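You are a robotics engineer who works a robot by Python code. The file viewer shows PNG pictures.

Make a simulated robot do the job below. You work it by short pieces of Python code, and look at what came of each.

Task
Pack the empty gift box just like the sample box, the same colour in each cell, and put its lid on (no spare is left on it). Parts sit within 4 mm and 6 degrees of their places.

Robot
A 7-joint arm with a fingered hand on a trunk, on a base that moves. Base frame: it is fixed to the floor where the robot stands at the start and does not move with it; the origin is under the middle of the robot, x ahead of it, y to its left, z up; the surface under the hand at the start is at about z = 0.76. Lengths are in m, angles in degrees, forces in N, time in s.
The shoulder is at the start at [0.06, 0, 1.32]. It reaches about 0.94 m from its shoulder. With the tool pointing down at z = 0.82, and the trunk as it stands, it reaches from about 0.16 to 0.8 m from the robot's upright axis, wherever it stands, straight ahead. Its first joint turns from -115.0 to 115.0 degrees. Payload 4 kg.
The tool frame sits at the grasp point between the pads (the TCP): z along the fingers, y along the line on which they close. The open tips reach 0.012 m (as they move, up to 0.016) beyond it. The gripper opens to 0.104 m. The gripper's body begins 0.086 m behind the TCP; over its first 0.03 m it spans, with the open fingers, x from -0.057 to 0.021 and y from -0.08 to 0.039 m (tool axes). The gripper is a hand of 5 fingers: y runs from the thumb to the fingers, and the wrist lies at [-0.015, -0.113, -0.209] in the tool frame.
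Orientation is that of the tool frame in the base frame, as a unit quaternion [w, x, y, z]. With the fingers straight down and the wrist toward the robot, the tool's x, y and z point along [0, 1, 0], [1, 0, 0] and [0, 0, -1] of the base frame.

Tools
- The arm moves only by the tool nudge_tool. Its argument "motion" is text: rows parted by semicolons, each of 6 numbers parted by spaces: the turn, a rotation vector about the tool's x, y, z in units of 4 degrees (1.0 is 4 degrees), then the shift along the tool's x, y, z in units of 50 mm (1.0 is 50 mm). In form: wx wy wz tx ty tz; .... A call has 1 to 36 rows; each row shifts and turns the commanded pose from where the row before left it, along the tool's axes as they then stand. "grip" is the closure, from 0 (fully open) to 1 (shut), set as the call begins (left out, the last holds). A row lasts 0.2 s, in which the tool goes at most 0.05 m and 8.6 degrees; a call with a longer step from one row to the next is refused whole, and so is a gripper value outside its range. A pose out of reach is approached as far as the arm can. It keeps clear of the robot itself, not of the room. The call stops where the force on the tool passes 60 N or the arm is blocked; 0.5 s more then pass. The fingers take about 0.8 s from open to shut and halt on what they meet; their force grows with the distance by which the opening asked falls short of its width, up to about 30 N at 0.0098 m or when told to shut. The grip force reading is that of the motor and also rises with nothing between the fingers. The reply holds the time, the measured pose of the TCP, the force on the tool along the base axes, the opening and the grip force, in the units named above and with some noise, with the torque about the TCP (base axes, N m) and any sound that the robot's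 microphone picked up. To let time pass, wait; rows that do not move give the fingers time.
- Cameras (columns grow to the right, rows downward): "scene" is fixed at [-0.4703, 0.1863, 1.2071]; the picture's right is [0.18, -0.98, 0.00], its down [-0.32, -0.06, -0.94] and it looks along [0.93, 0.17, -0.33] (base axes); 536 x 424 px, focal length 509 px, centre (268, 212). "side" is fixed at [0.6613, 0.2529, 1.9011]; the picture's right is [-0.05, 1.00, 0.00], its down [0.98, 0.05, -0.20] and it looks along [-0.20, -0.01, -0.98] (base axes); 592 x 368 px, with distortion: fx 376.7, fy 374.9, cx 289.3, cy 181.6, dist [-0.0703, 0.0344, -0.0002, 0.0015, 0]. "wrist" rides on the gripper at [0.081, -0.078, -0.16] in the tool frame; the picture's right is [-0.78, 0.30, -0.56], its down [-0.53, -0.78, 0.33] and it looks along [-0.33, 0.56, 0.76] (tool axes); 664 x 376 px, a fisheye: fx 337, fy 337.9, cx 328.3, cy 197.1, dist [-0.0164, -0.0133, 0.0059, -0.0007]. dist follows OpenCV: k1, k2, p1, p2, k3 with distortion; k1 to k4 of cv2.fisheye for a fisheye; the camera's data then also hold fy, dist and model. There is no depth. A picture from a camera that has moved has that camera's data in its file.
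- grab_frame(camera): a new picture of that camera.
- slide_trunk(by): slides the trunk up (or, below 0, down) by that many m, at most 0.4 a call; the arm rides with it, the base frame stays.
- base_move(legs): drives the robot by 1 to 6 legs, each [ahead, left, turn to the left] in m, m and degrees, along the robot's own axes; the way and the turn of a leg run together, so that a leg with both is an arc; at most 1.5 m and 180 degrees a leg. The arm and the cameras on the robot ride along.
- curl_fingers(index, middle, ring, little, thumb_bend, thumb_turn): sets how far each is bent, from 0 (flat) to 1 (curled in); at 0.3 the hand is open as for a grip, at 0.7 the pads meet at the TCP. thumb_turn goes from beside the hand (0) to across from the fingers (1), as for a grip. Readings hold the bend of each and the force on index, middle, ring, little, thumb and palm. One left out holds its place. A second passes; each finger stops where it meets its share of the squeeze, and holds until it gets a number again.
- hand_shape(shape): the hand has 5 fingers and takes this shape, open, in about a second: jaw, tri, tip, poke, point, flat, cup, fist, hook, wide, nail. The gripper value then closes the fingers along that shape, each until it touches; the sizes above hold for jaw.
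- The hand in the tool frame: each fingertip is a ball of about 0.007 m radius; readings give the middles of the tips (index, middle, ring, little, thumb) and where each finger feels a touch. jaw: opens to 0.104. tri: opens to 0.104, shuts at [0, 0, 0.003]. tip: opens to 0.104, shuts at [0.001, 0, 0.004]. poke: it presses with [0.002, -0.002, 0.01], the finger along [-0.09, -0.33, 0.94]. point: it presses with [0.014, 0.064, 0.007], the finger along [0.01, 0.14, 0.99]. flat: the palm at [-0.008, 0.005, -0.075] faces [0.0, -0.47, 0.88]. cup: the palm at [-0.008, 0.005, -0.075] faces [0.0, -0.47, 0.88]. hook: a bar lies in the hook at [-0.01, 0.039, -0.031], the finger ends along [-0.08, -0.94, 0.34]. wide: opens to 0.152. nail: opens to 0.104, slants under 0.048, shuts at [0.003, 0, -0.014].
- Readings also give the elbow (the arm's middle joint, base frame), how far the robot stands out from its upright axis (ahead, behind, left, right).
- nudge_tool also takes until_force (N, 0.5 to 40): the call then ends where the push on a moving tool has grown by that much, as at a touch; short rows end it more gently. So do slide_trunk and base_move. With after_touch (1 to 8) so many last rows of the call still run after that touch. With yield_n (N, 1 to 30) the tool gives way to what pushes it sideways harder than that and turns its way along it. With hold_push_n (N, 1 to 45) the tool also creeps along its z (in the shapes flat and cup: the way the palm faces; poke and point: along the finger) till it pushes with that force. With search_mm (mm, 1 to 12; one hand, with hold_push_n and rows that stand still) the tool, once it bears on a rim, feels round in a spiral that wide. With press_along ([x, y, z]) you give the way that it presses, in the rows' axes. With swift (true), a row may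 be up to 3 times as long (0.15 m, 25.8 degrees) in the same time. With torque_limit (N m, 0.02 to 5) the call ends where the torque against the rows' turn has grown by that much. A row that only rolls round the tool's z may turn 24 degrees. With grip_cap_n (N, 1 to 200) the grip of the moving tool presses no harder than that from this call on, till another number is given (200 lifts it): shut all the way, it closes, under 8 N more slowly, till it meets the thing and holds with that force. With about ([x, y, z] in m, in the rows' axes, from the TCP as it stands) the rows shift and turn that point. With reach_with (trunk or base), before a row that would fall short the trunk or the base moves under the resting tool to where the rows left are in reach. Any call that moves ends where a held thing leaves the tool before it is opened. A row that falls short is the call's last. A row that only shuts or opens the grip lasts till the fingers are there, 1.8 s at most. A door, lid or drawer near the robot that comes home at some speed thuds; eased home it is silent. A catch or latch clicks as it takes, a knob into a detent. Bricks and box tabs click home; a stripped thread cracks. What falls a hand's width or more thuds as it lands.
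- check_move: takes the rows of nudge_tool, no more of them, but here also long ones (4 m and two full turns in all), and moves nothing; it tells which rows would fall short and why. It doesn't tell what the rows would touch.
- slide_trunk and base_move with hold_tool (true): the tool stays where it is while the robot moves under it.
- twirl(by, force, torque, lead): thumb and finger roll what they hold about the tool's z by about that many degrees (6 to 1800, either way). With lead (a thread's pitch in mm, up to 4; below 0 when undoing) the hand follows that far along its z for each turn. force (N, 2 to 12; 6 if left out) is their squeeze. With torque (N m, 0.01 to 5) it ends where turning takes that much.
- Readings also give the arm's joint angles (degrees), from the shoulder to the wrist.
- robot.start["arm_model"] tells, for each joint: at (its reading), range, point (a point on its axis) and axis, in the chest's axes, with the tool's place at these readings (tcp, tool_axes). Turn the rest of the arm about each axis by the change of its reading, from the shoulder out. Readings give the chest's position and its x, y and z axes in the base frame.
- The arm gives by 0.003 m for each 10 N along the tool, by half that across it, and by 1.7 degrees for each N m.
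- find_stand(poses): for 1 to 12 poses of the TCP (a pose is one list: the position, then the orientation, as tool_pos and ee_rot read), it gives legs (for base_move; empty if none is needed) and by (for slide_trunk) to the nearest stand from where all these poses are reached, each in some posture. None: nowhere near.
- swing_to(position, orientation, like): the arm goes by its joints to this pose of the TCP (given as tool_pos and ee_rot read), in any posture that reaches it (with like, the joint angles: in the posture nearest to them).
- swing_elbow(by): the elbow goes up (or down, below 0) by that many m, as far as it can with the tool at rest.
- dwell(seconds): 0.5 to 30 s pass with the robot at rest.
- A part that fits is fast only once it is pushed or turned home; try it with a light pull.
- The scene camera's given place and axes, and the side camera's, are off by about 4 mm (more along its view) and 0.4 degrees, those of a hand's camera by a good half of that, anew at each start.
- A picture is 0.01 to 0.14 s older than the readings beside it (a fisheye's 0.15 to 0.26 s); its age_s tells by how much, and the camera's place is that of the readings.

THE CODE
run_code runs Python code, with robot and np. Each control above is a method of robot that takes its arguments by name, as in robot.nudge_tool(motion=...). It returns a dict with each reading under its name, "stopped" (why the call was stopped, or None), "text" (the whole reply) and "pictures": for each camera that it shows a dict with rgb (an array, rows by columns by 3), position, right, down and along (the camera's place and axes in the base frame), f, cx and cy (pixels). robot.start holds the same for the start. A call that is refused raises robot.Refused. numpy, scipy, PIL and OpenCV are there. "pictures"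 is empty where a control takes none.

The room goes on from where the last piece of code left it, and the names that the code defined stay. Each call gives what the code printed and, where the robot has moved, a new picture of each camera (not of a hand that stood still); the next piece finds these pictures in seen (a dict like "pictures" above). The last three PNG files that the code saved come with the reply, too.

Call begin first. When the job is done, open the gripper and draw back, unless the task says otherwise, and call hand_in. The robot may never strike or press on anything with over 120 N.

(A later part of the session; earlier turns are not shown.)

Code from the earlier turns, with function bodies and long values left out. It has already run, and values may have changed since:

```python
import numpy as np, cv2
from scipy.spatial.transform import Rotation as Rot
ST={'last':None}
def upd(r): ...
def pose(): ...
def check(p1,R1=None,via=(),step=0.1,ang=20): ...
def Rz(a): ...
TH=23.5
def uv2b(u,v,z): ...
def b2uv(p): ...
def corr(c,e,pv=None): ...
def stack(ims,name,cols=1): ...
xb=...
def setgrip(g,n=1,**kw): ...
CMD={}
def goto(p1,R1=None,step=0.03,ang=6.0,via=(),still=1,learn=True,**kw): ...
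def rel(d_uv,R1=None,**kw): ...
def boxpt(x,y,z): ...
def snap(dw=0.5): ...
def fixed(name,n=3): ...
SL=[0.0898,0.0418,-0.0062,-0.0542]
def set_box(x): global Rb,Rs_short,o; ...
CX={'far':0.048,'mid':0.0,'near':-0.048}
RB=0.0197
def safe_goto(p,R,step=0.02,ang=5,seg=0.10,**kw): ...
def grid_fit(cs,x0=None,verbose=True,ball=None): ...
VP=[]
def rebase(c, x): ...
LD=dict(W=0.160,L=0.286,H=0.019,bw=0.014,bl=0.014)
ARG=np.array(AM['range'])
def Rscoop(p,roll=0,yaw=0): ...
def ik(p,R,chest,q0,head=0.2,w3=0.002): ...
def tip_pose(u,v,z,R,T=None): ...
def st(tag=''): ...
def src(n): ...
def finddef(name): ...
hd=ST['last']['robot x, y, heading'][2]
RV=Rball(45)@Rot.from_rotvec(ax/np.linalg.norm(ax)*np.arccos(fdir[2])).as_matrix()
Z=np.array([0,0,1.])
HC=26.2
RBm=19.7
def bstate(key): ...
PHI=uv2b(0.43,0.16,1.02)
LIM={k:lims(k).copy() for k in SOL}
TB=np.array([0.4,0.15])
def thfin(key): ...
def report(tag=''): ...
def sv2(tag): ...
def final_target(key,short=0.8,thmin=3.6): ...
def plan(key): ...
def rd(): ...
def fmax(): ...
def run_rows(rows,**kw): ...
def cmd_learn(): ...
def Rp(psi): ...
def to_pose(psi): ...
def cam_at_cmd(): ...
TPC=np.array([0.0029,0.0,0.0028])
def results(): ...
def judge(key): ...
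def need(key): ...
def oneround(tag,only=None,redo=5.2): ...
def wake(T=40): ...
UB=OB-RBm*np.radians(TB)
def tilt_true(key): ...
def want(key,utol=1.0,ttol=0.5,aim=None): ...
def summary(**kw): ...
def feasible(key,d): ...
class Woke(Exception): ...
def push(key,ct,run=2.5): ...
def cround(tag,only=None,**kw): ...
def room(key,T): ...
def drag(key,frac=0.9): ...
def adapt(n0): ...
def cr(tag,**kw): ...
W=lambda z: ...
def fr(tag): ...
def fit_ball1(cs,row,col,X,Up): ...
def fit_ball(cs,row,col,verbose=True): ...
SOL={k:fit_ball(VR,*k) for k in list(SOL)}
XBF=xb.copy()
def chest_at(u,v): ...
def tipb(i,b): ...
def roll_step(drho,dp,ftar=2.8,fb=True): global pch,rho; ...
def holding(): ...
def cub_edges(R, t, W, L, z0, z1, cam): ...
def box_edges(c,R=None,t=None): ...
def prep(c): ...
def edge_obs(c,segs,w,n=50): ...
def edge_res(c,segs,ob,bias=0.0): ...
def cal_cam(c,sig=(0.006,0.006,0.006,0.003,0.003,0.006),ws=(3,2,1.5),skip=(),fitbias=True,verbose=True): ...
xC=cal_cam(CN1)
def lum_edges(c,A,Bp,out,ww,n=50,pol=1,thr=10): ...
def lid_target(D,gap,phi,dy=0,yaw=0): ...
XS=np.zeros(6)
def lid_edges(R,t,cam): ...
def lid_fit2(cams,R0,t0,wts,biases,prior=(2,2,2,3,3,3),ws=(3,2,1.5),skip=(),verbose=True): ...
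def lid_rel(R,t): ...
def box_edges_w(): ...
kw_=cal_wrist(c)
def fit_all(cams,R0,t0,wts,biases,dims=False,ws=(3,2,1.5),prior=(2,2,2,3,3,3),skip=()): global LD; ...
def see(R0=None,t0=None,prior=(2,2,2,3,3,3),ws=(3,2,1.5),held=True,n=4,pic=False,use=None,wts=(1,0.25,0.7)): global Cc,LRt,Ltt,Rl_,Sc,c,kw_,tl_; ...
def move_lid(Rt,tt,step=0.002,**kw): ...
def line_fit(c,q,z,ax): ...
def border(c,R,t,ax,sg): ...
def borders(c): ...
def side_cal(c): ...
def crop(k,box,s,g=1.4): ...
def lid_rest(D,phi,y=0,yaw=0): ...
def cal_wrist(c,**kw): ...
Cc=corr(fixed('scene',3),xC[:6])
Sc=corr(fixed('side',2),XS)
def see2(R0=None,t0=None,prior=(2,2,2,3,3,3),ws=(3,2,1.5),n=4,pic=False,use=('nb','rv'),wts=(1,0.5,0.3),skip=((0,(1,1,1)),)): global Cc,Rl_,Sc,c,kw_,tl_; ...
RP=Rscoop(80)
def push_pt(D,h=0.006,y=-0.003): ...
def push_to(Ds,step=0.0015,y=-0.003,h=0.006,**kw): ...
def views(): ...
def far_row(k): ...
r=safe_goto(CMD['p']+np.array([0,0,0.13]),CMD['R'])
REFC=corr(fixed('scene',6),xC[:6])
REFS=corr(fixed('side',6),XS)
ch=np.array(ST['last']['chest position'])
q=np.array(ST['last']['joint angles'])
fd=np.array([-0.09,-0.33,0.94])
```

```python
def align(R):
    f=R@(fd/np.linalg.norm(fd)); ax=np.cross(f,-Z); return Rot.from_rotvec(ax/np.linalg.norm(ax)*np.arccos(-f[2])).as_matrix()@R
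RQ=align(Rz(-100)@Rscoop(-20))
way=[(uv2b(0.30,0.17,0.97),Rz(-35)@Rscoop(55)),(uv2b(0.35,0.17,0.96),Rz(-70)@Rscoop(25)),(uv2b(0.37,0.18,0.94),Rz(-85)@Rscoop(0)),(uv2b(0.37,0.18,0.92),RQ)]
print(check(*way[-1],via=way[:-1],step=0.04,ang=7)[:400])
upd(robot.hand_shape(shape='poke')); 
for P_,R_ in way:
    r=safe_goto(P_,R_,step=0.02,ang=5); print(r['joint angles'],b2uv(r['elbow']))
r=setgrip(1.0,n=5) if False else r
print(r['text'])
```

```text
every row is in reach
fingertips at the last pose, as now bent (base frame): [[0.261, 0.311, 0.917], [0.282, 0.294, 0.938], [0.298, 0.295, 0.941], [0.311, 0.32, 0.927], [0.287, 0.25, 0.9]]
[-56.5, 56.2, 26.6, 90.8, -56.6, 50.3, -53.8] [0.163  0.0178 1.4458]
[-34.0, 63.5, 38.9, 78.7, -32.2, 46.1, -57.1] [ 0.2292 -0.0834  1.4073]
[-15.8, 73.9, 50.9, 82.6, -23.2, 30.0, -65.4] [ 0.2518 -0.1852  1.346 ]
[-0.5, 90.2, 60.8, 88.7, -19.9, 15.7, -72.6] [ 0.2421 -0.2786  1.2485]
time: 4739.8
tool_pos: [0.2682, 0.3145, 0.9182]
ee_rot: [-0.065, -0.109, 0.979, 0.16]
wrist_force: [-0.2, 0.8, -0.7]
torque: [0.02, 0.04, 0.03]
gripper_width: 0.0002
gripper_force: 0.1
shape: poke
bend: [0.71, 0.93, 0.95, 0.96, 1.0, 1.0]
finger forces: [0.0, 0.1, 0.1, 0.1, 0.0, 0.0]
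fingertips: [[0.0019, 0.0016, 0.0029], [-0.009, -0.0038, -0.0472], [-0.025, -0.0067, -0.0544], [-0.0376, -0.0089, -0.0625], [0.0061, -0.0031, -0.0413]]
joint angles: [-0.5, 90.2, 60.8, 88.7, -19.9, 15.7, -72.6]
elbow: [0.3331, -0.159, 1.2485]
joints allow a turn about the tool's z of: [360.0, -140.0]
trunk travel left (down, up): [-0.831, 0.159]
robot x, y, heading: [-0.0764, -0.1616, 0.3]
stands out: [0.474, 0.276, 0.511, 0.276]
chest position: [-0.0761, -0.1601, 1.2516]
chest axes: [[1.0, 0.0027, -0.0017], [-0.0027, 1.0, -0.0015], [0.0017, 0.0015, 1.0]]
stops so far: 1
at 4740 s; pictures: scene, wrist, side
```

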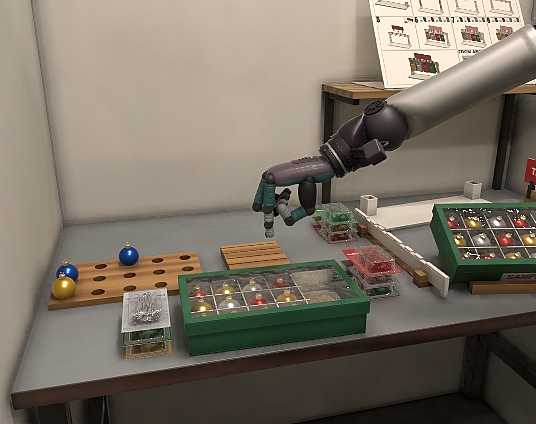

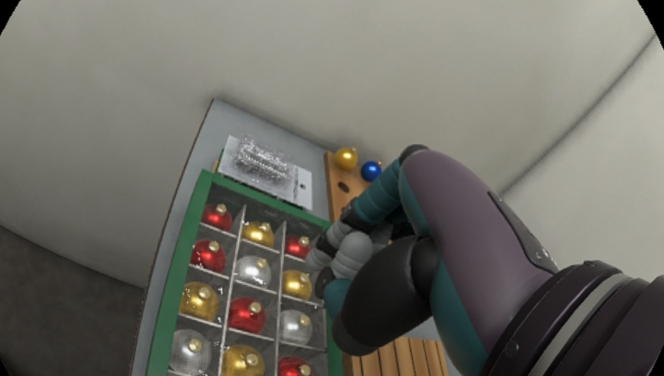

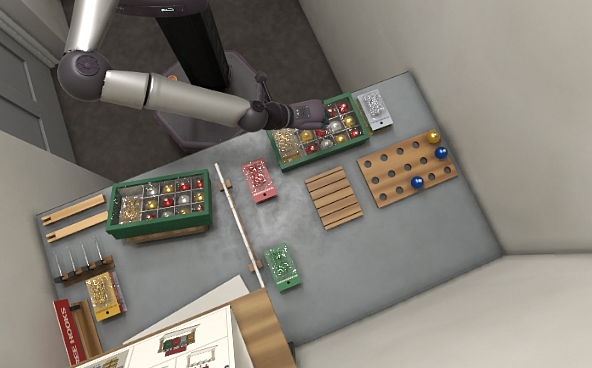

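```python
print(LD); TQ=np.array(ST['last']['fingertips'][0])
def press(x,y,F=5.0):
    P=boxpt(x,y,0.8192+0.007)-RQ@TQ
    safe_goto(P+[0,0,0.03],RQ); goto(P+[0,0,0.005],RQ,step=0.008); dz=0.002; out=[]
    for i in range(16):
        r=goto(P+[0,0,dz],RQ,step=0.001,still=2,learn=False); f=r['finger forces'][0]; p,R=pose()
        out.append('%.1f:%.1f(%.1f)'%(dz*1000,f,((p+R@np.array(r['fingertips'][0]))[2]-0.007)*1000))
        for l in r['text'].split('\n'):
            if 'sound' in l or 'click' in l: print(l)
        if f>=F or max(r['finger forces'][1:])>0.5: break
        dz-=0.0007
    print(' '.join(out)); st('pressed'); k=corr(fixed('scene',3),xC[:6])
    goto(P+[0,0,0.006],RQ,step=0.002,still=0,learn=False); goto(P+[0,0,0.03],RQ,step=0.01); return k
kP=press(LD['W']/2-0.0075,0.001)
see2(*lid_target(0,-0.019,0),ws=(3,2,1.5),wts=(1,0.7,0.0),skip=())
stack([crop(REFC,(165,245,385,365),4.5),crop(kP,(165,245,385,365),4.5),crop(Cc,(165,245,385,365),4.5),crop(kw_,(100,100,430,376),1.95,1.5)],'a.png',2)
```

```text
{'W': 0.1612, 'L': 0.2875, 'H': 0.0211, 'bw': 0.0145, 'bl': 0.0145}
2.0:0.1(822.2) 1.3:0.0(822.2) 0.6:0.0(819.4) -0.1:1.6(819.7) -0.8:2.5(820.0) -1.5:4.7(819.4) -2.2:6.2(821.3)
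pressed index at [444.2 175.2 828.3] F [-0.3  0.6  6.2] ff [6.2, 0.0, 0.0, 0.0, 0.1, 0.0] bend [0.74, 0.93, 0.95, 0.96, 1.0, 1.0] touch: [[0.0047, -0.0054, 0.0082], -, -, -, -] 
     01-1:19/-0.10 0-11:28/0.03 111:50/-0.01 211:8/-0.14 2-1-1:8/-0.10 w0-1:47/-0.02
     011:24/0.84 0-1-1:13/-0.09 211:6/0.15 w01:7/1.27 w1-1:6/-0.46
     111:28/0.68 11-1:22/2.20
  lid: D -0.8 gap -19.3  y far 0.1 near -0.4  roll 0.24 slope -0.27 yaw 0.18  near z -20.0
   dims [-0. -0. -0.]
at 4755 s; pictures: scene, wrist, side, a.png
```

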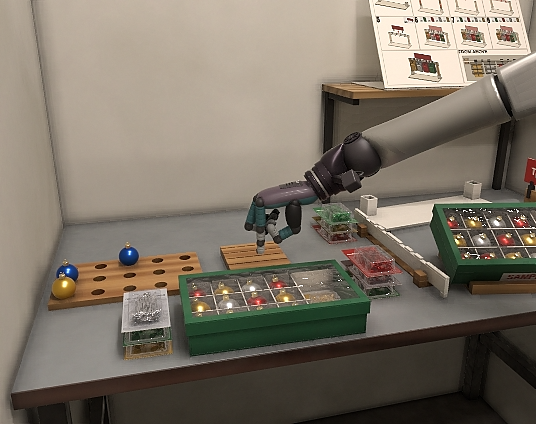

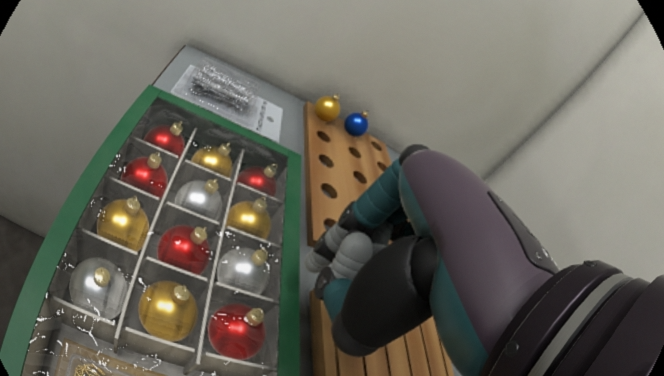

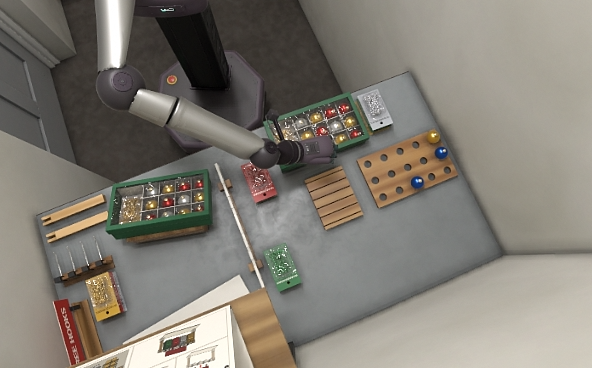

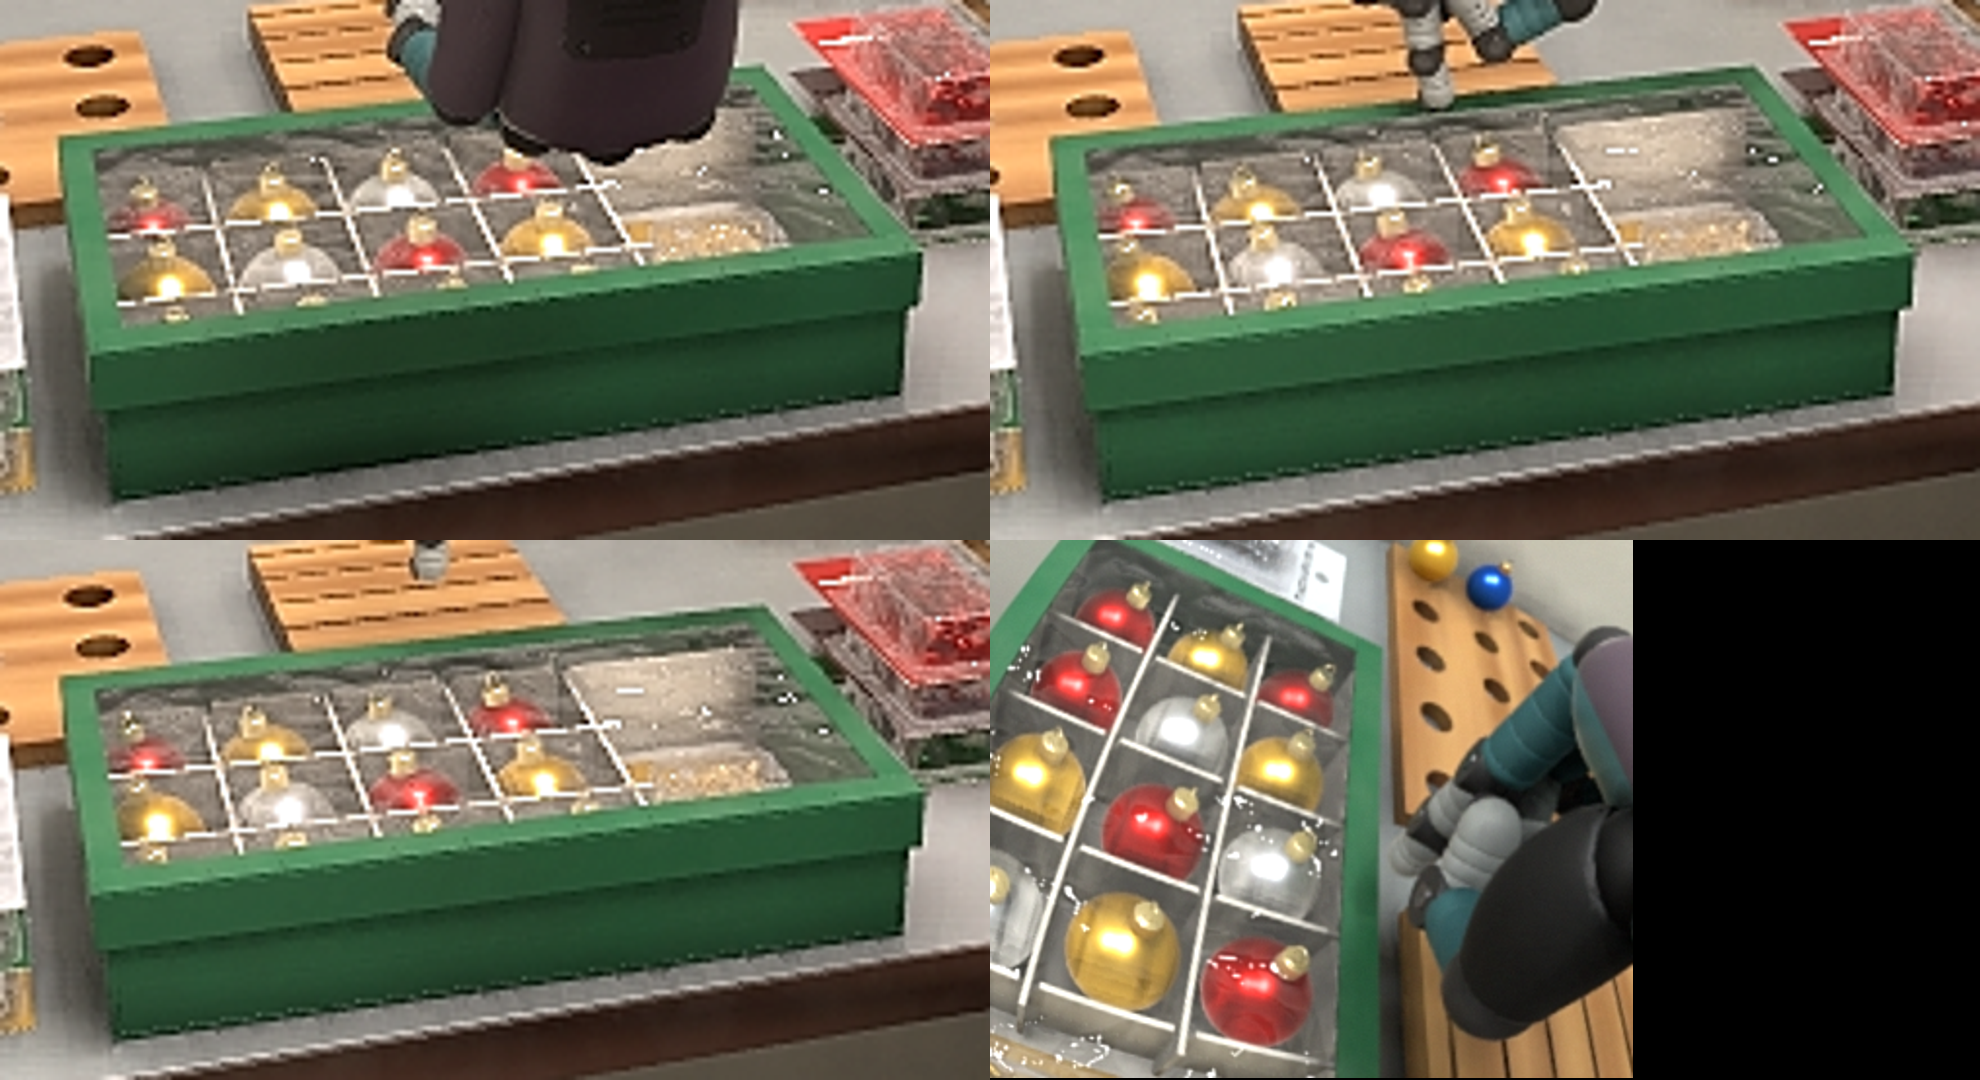

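```python
for n in ['cr','grid_fit','rebase','reframe','set_box','Uof','tilt_true','want','solve_all','measure','fit_bauble','caps']:
    try: print(finddef(n))
    except Exception as e: print(n,'ERR',e)
print(RB,UB,CX, [ (b2uv(p),) for p,R in VP])
```

```text
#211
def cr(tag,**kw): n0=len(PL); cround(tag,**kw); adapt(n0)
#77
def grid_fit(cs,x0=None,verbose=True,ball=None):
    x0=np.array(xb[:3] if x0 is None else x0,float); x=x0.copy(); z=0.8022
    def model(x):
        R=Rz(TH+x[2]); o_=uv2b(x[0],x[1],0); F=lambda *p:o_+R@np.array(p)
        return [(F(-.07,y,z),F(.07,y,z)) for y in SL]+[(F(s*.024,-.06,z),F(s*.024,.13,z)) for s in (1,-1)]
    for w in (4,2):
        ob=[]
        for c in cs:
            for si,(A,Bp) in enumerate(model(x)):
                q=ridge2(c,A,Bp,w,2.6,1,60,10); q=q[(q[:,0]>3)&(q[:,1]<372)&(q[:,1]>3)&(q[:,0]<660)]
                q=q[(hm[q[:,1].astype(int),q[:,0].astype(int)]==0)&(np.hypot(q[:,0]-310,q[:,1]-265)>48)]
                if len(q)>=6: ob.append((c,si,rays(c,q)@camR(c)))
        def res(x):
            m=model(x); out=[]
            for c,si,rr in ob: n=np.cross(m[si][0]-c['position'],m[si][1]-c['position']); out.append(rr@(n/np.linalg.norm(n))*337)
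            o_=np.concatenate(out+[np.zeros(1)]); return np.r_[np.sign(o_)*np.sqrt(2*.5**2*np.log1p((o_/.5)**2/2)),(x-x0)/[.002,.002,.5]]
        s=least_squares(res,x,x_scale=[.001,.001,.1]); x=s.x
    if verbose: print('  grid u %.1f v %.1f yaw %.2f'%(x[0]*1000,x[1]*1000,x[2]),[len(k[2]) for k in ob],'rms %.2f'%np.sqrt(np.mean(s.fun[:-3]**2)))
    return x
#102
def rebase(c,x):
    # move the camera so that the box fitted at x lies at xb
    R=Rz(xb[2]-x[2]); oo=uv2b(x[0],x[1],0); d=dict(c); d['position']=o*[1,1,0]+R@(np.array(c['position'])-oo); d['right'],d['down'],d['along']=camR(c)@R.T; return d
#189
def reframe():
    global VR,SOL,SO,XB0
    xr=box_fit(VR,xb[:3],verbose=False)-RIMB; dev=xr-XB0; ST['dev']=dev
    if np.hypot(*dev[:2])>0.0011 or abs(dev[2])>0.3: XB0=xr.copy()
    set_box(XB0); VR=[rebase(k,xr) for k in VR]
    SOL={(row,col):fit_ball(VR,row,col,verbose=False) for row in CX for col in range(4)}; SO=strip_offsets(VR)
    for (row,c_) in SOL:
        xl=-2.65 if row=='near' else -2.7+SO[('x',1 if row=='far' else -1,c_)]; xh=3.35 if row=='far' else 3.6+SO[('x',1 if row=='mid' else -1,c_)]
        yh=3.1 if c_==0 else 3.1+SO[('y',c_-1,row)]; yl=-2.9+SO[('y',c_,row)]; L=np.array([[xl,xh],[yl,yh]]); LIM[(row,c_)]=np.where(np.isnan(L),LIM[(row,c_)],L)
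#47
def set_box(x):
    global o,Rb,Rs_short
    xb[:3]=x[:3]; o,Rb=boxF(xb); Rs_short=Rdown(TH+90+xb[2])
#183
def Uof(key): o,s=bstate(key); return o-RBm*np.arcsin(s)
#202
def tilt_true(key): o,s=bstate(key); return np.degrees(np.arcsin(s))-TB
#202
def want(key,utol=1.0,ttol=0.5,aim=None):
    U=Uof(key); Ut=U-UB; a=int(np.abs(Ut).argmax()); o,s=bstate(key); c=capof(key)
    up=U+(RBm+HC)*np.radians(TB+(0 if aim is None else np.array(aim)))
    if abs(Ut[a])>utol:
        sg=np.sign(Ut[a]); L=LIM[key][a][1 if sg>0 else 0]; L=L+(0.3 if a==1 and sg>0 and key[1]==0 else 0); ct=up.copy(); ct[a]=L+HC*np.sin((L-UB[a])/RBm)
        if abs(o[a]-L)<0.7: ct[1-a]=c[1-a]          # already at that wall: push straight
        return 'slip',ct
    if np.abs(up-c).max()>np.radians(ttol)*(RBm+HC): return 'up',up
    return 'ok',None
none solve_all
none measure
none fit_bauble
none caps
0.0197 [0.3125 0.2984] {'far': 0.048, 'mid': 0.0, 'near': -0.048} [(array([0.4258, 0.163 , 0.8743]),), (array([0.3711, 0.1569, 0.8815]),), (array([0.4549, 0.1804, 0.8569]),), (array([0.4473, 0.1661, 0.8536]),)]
at 4755 s; pictures: none, as the robot has not moved
```

```python
for n in ['fit_ball','bstate','capof','cround','adapt','box_fit','strip_offsets']:
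    try: print(finddef(n))
    except Exception as e: print(n,'ERR',e)
for k in LIM: print(k,np.round(LIM[k],1).tolist(), np.round(bstate(k)[0],1), tilt_true(k).round(1))
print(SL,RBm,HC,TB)
for p_,R_ in VP: print((Rz(-TH)@R_).round(2).tolist())
```

```text
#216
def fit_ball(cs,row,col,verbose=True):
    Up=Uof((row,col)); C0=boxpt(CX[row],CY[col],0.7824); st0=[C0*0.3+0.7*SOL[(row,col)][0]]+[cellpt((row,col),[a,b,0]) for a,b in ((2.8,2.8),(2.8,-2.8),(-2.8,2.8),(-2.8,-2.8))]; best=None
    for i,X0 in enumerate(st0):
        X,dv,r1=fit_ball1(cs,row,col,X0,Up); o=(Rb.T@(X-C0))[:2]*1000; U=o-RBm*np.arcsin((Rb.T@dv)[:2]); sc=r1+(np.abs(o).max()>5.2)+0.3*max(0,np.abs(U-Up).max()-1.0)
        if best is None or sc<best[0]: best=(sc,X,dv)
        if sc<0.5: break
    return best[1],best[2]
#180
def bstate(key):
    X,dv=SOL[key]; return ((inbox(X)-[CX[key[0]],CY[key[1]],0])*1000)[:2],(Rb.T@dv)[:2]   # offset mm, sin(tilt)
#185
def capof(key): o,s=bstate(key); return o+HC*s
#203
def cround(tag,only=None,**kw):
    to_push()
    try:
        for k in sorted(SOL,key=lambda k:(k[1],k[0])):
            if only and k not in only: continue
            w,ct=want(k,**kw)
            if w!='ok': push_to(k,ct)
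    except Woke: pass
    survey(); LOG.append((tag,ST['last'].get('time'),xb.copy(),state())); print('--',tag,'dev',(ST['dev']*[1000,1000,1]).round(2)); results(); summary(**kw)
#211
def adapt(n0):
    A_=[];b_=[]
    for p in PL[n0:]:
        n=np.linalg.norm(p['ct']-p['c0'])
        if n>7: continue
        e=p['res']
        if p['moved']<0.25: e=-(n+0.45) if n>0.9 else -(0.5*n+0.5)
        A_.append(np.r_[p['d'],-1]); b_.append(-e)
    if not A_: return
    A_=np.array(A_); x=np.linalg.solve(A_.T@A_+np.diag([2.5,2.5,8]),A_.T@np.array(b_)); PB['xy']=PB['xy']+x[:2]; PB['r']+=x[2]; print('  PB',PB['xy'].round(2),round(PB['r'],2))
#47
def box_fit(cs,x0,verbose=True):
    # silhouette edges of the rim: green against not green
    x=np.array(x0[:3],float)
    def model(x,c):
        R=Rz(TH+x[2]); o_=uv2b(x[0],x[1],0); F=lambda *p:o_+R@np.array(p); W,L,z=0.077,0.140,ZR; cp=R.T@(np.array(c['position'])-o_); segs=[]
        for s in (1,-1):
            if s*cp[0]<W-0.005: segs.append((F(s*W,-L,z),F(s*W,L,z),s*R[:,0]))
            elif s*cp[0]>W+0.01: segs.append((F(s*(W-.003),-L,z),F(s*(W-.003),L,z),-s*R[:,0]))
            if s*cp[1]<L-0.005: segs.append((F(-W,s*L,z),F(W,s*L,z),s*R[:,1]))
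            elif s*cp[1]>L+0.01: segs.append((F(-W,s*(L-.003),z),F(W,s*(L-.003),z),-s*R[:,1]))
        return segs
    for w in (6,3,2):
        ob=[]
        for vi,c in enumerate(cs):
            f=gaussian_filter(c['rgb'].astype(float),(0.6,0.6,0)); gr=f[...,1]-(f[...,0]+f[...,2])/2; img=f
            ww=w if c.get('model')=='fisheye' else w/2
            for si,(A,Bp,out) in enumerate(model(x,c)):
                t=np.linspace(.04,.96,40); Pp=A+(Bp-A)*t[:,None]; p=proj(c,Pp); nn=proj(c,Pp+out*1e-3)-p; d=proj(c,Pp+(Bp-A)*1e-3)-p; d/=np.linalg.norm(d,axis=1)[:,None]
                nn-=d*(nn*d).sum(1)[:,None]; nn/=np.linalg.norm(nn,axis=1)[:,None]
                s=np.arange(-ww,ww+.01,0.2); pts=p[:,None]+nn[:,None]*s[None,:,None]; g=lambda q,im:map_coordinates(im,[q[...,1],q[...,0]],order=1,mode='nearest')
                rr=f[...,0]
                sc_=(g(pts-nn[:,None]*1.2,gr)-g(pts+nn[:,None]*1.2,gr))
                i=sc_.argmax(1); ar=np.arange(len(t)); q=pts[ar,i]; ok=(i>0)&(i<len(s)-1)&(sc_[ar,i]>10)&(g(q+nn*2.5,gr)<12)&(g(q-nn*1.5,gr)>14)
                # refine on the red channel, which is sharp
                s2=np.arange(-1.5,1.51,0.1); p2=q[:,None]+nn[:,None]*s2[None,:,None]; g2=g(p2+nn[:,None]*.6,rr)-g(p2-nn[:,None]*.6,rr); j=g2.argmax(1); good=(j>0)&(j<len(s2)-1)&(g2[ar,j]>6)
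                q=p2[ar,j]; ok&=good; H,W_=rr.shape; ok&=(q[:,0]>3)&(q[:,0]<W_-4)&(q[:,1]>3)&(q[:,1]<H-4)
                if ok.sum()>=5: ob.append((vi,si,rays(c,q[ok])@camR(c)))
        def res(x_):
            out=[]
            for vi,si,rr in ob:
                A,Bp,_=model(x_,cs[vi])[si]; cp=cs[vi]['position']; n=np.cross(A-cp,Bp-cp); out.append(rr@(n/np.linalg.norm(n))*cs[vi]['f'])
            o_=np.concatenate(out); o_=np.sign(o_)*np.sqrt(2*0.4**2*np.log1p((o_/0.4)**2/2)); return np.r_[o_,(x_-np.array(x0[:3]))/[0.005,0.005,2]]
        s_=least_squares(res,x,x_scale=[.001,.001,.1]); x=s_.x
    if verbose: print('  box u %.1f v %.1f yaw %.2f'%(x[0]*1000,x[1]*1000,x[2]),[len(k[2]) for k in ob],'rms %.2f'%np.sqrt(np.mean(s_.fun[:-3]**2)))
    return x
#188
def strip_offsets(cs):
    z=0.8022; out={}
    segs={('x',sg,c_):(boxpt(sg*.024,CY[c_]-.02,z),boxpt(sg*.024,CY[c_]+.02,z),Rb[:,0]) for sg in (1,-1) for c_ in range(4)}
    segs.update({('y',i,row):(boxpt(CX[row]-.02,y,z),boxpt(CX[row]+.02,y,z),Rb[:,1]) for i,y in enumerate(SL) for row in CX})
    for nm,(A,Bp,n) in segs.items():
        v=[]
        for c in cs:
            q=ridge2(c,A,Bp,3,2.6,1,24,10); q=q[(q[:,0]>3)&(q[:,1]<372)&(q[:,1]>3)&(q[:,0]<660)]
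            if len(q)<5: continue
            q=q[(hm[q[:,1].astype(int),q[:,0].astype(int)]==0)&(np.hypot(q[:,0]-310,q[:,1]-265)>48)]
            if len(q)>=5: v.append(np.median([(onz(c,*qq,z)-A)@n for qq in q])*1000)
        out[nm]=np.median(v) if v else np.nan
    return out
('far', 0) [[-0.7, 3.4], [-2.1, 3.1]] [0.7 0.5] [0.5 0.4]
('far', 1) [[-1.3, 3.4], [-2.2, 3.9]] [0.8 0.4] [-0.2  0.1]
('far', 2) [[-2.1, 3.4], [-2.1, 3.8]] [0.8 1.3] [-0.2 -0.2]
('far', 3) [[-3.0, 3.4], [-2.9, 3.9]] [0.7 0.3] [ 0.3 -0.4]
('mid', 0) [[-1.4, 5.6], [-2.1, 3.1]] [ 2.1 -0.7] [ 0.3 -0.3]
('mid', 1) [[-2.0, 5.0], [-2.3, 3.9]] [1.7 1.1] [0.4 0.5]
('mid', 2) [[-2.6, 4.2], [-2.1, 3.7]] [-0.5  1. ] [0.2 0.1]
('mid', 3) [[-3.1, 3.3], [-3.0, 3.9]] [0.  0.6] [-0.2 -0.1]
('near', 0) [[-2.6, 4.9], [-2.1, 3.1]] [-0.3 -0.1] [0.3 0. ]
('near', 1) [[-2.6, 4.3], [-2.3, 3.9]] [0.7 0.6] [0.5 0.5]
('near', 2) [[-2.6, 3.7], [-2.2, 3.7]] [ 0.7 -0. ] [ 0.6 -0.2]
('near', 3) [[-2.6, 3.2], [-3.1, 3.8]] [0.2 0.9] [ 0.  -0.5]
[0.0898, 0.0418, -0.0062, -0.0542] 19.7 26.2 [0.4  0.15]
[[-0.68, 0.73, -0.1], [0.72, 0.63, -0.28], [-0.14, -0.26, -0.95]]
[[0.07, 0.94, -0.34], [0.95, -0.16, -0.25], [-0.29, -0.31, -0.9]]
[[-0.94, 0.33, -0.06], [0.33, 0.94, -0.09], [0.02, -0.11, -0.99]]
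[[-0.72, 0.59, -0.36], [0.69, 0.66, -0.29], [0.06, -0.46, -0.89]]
at 4755 s; pictures: none, as the robot has not moved
```

```python
SOL_before=dict(SOL); xb_before=xb.copy()
VV=[]
for P_ in (uv2b(0.448,0.183,0.858),uv2b(0.485,0.175,0.858),uv2b(0.47,0.225,0.858),uv2b(0.43,0.21,0.87)):
    safe_goto(P_,RQ,step=0.015); VV.append(snap())
xg=grid_fit(VV); print(xb[:3],xg)
set_box(xg); VR=[rebase(k,grid_fit([k],verbose=False)) for k in VV]
SOL={(row,col):fit_ball(VR,row,col,verbose=False) for row in CX for col in range(4)}
for row in CX: print(row,' | '.join('o %4.1f %4.1f (%.1f) t %5.1f %5.1f'%(*bstate((row,c_))[0],np.linalg.norm(bstate((row,c_))[0]),*tilt_true((row,c_))) for c_ in range(4)))
stack([crop(k,(0,60,400,376),2.4,1.4) for k in VV],'a.png',2)
```

```text
grid u 375.2 v 182.8 yaw -0.56 [56, 51, 55, 47, 60, 60, 55, 55, 55, 54, 60, 60, 55, 55, 56, 50, 54, 46, 47, 46, 51, 53] rms 0.53
[ 0.3746  0.1822 -0.1257] [ 0.3752  0.1828 -0.5636]
far o  2.3  3.3 (4.0) t   7.5   3.8 | o  0.7  3.7 (3.8) t   0.2   6.8 | o  3.0  3.0 (4.3) t   5.4   4.5 | o  3.6  3.4 (5.0) t   7.4   8.1
mid o  4.0  2.9 (4.9) t   8.5   7.1 | o  3.6  2.7 (4.5) t   6.7   4.3 | o  3.1  2.7 (4.1) t  10.8   5.5 | o  2.7  2.8 (3.9) t   6.4   7.1
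near o  3.1  2.8 (4.2) t  12.3   4.2 | o  2.4  3.2 (4.0) t   6.8   6.2 | o  2.7  2.6 (3.8) t   7.0   8.5 | o  2.6 -0.8 (2.7) t   6.3  -4.3
at 4762 s; pictures: scene, wrist, side, a.png
```

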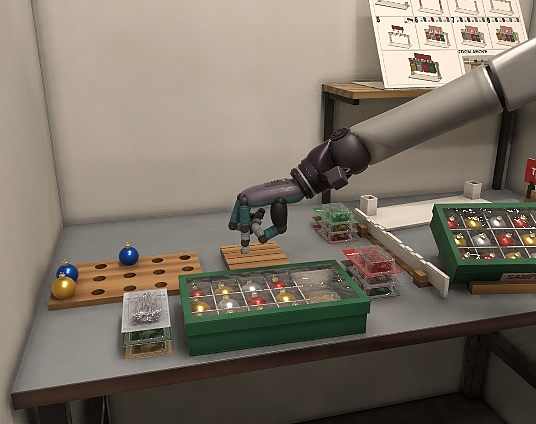

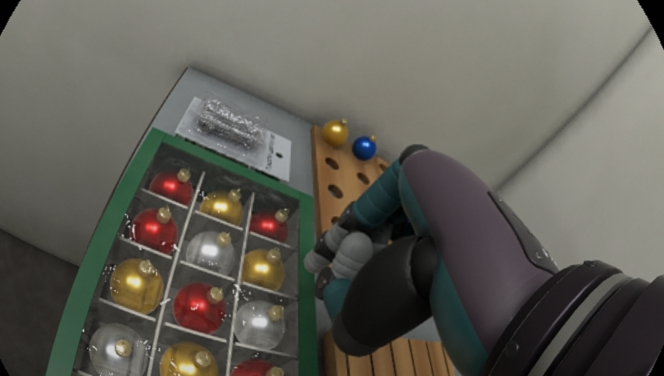

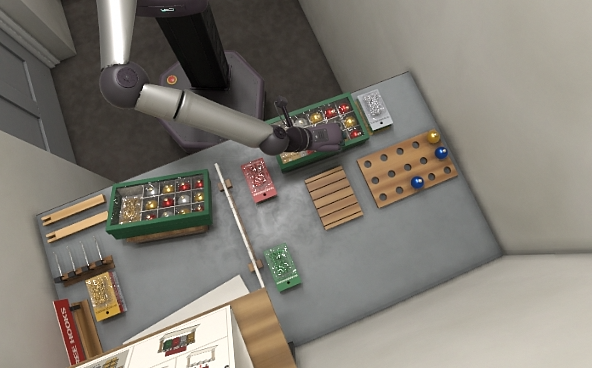

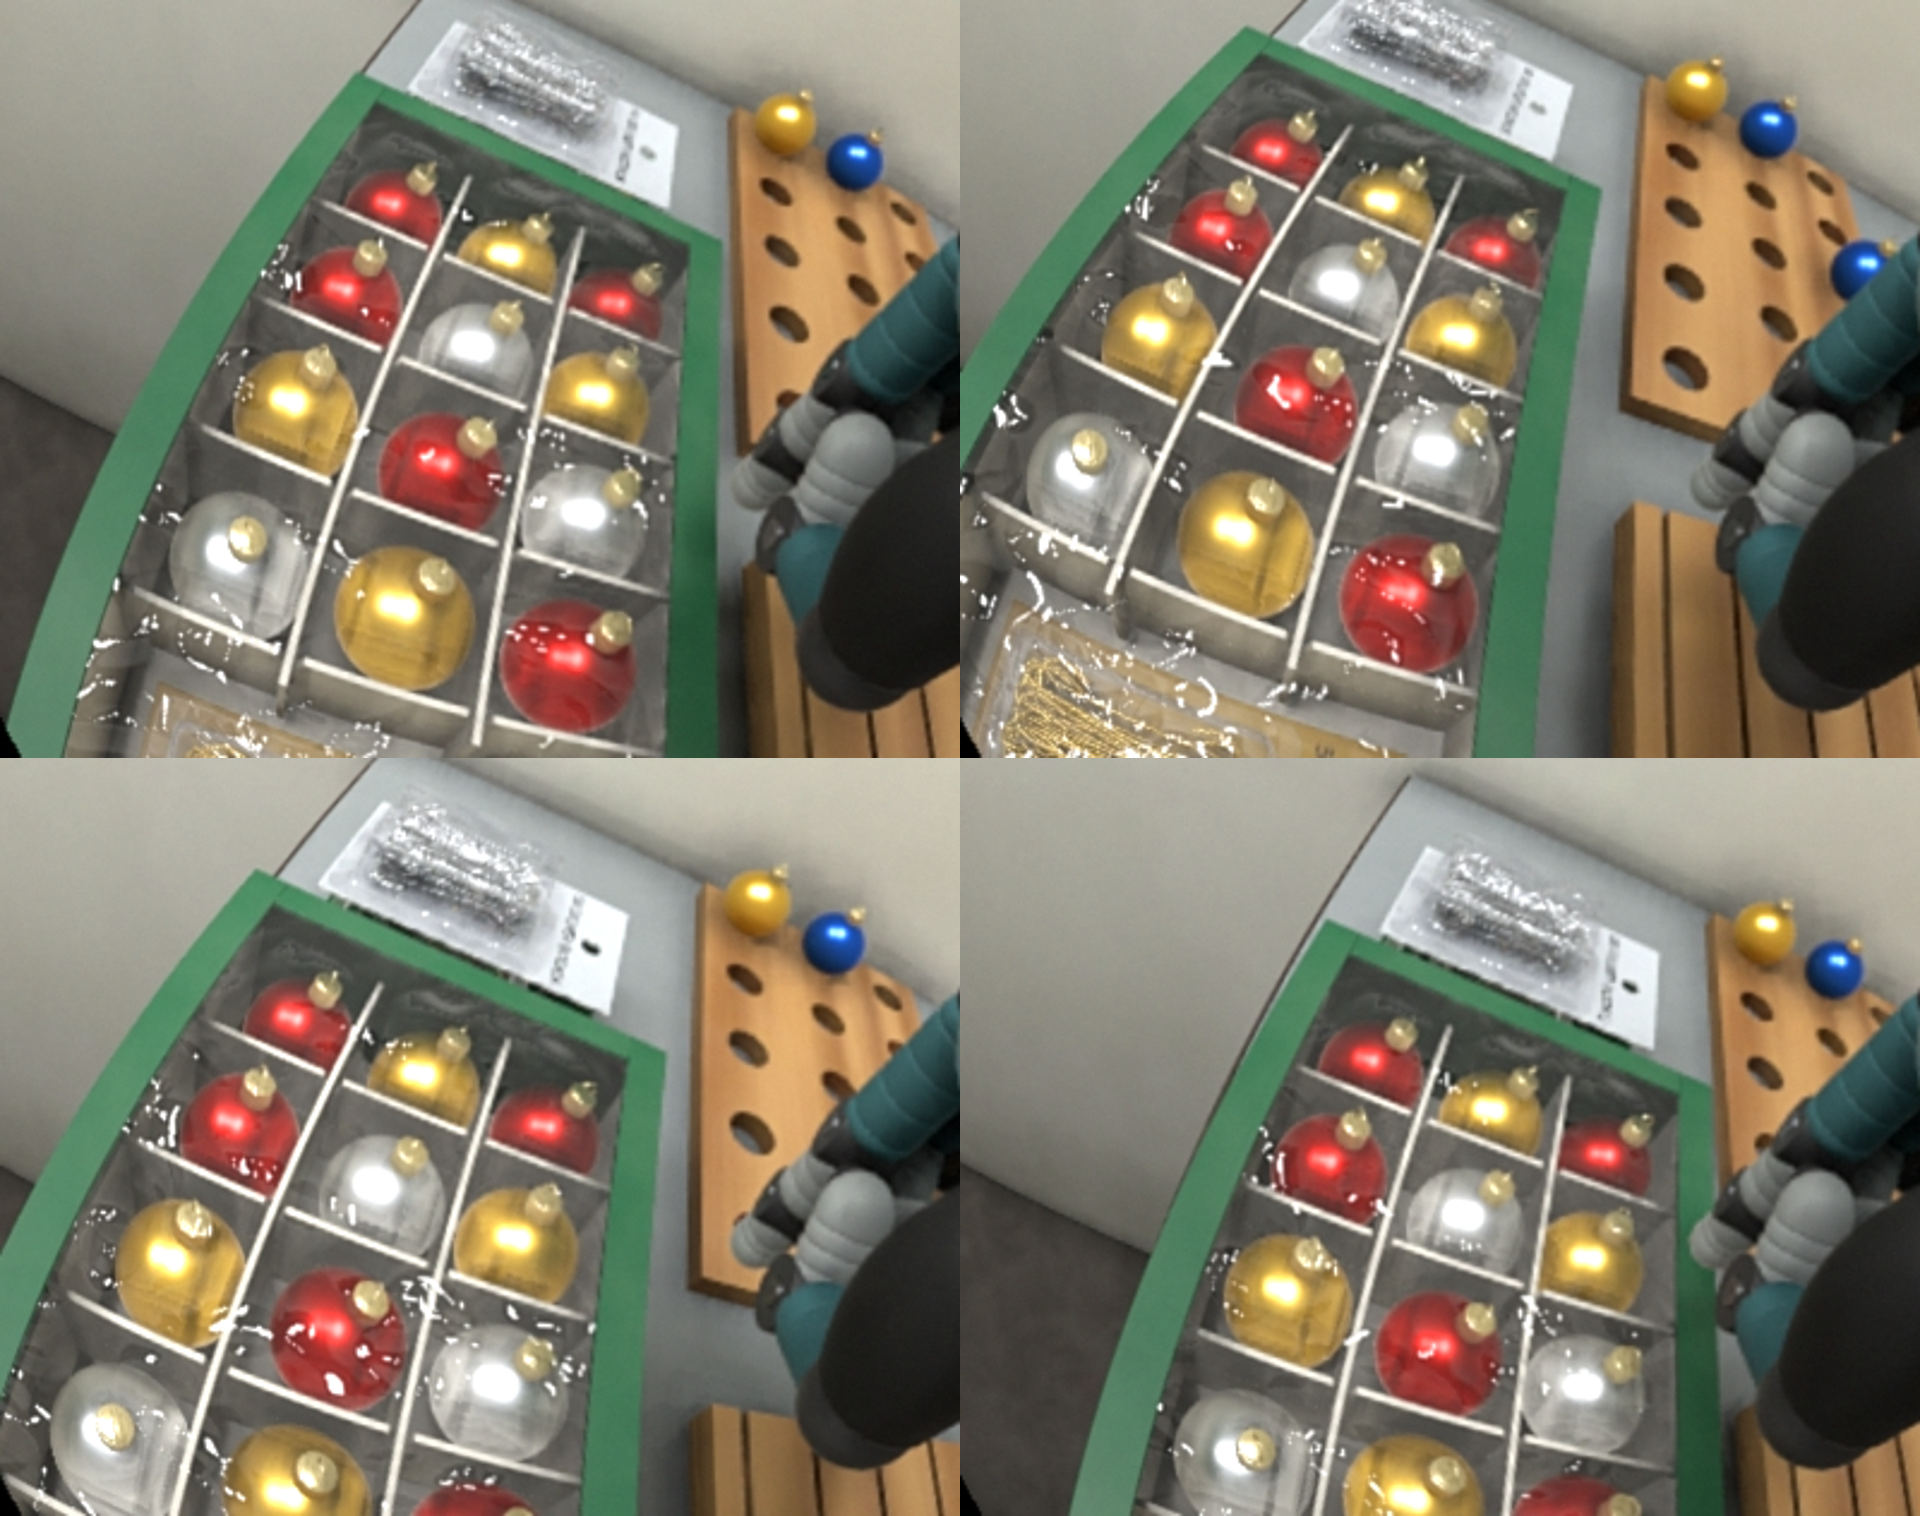

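```python
set_box(XBF); SOL_roll=dict(SOL)
Cc=corr(fixed('scene',4),xC[:6]); Sc=side_cal(fixed('side',4))
from PIL import ImageDraw
def gridded(k,box,s,g=1.3,step=10):
    im=crop(k,box,s,g); d=ImageDraw.Draw(im)
    for x in range((box[0]//step+1)*step,box[2],step): d.line([((x-box[0]+.5)*s,0),((x-box[0]+.5)*s,8)],fill='red'); d.text(((x-box[0]+.5)*s-8,10),str(x),fill='red')
    for y in range((box[1]//step+1)*step,box[3],step): d.line([(0,(y-box[1]+.5)*s),(8,(y-box[1]+.5)*s)],fill='red'); d.text((10,(y-box[1]+.5)*s-5),str(y),fill='red')
    return im
gridded(REFS,(230,70,470,250),7).save('a.png'); gridded(REFC,(40,225,320,320),6.5).save('b.png')
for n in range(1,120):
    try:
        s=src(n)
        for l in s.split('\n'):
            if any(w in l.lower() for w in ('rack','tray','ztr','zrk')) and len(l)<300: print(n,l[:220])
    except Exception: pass
```

```text
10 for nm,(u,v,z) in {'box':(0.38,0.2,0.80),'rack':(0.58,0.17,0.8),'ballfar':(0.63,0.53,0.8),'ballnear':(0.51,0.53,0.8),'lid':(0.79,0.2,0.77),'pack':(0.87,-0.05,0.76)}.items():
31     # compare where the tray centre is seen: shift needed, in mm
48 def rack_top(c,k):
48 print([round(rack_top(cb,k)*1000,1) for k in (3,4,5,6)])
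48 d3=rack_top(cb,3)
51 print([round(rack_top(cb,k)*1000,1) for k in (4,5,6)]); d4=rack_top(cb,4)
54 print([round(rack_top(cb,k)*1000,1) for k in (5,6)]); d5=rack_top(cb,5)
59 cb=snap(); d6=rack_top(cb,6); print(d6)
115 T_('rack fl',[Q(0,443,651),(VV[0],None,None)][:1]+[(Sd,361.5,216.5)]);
at 4762 s; pictures: a.png, b.png
```

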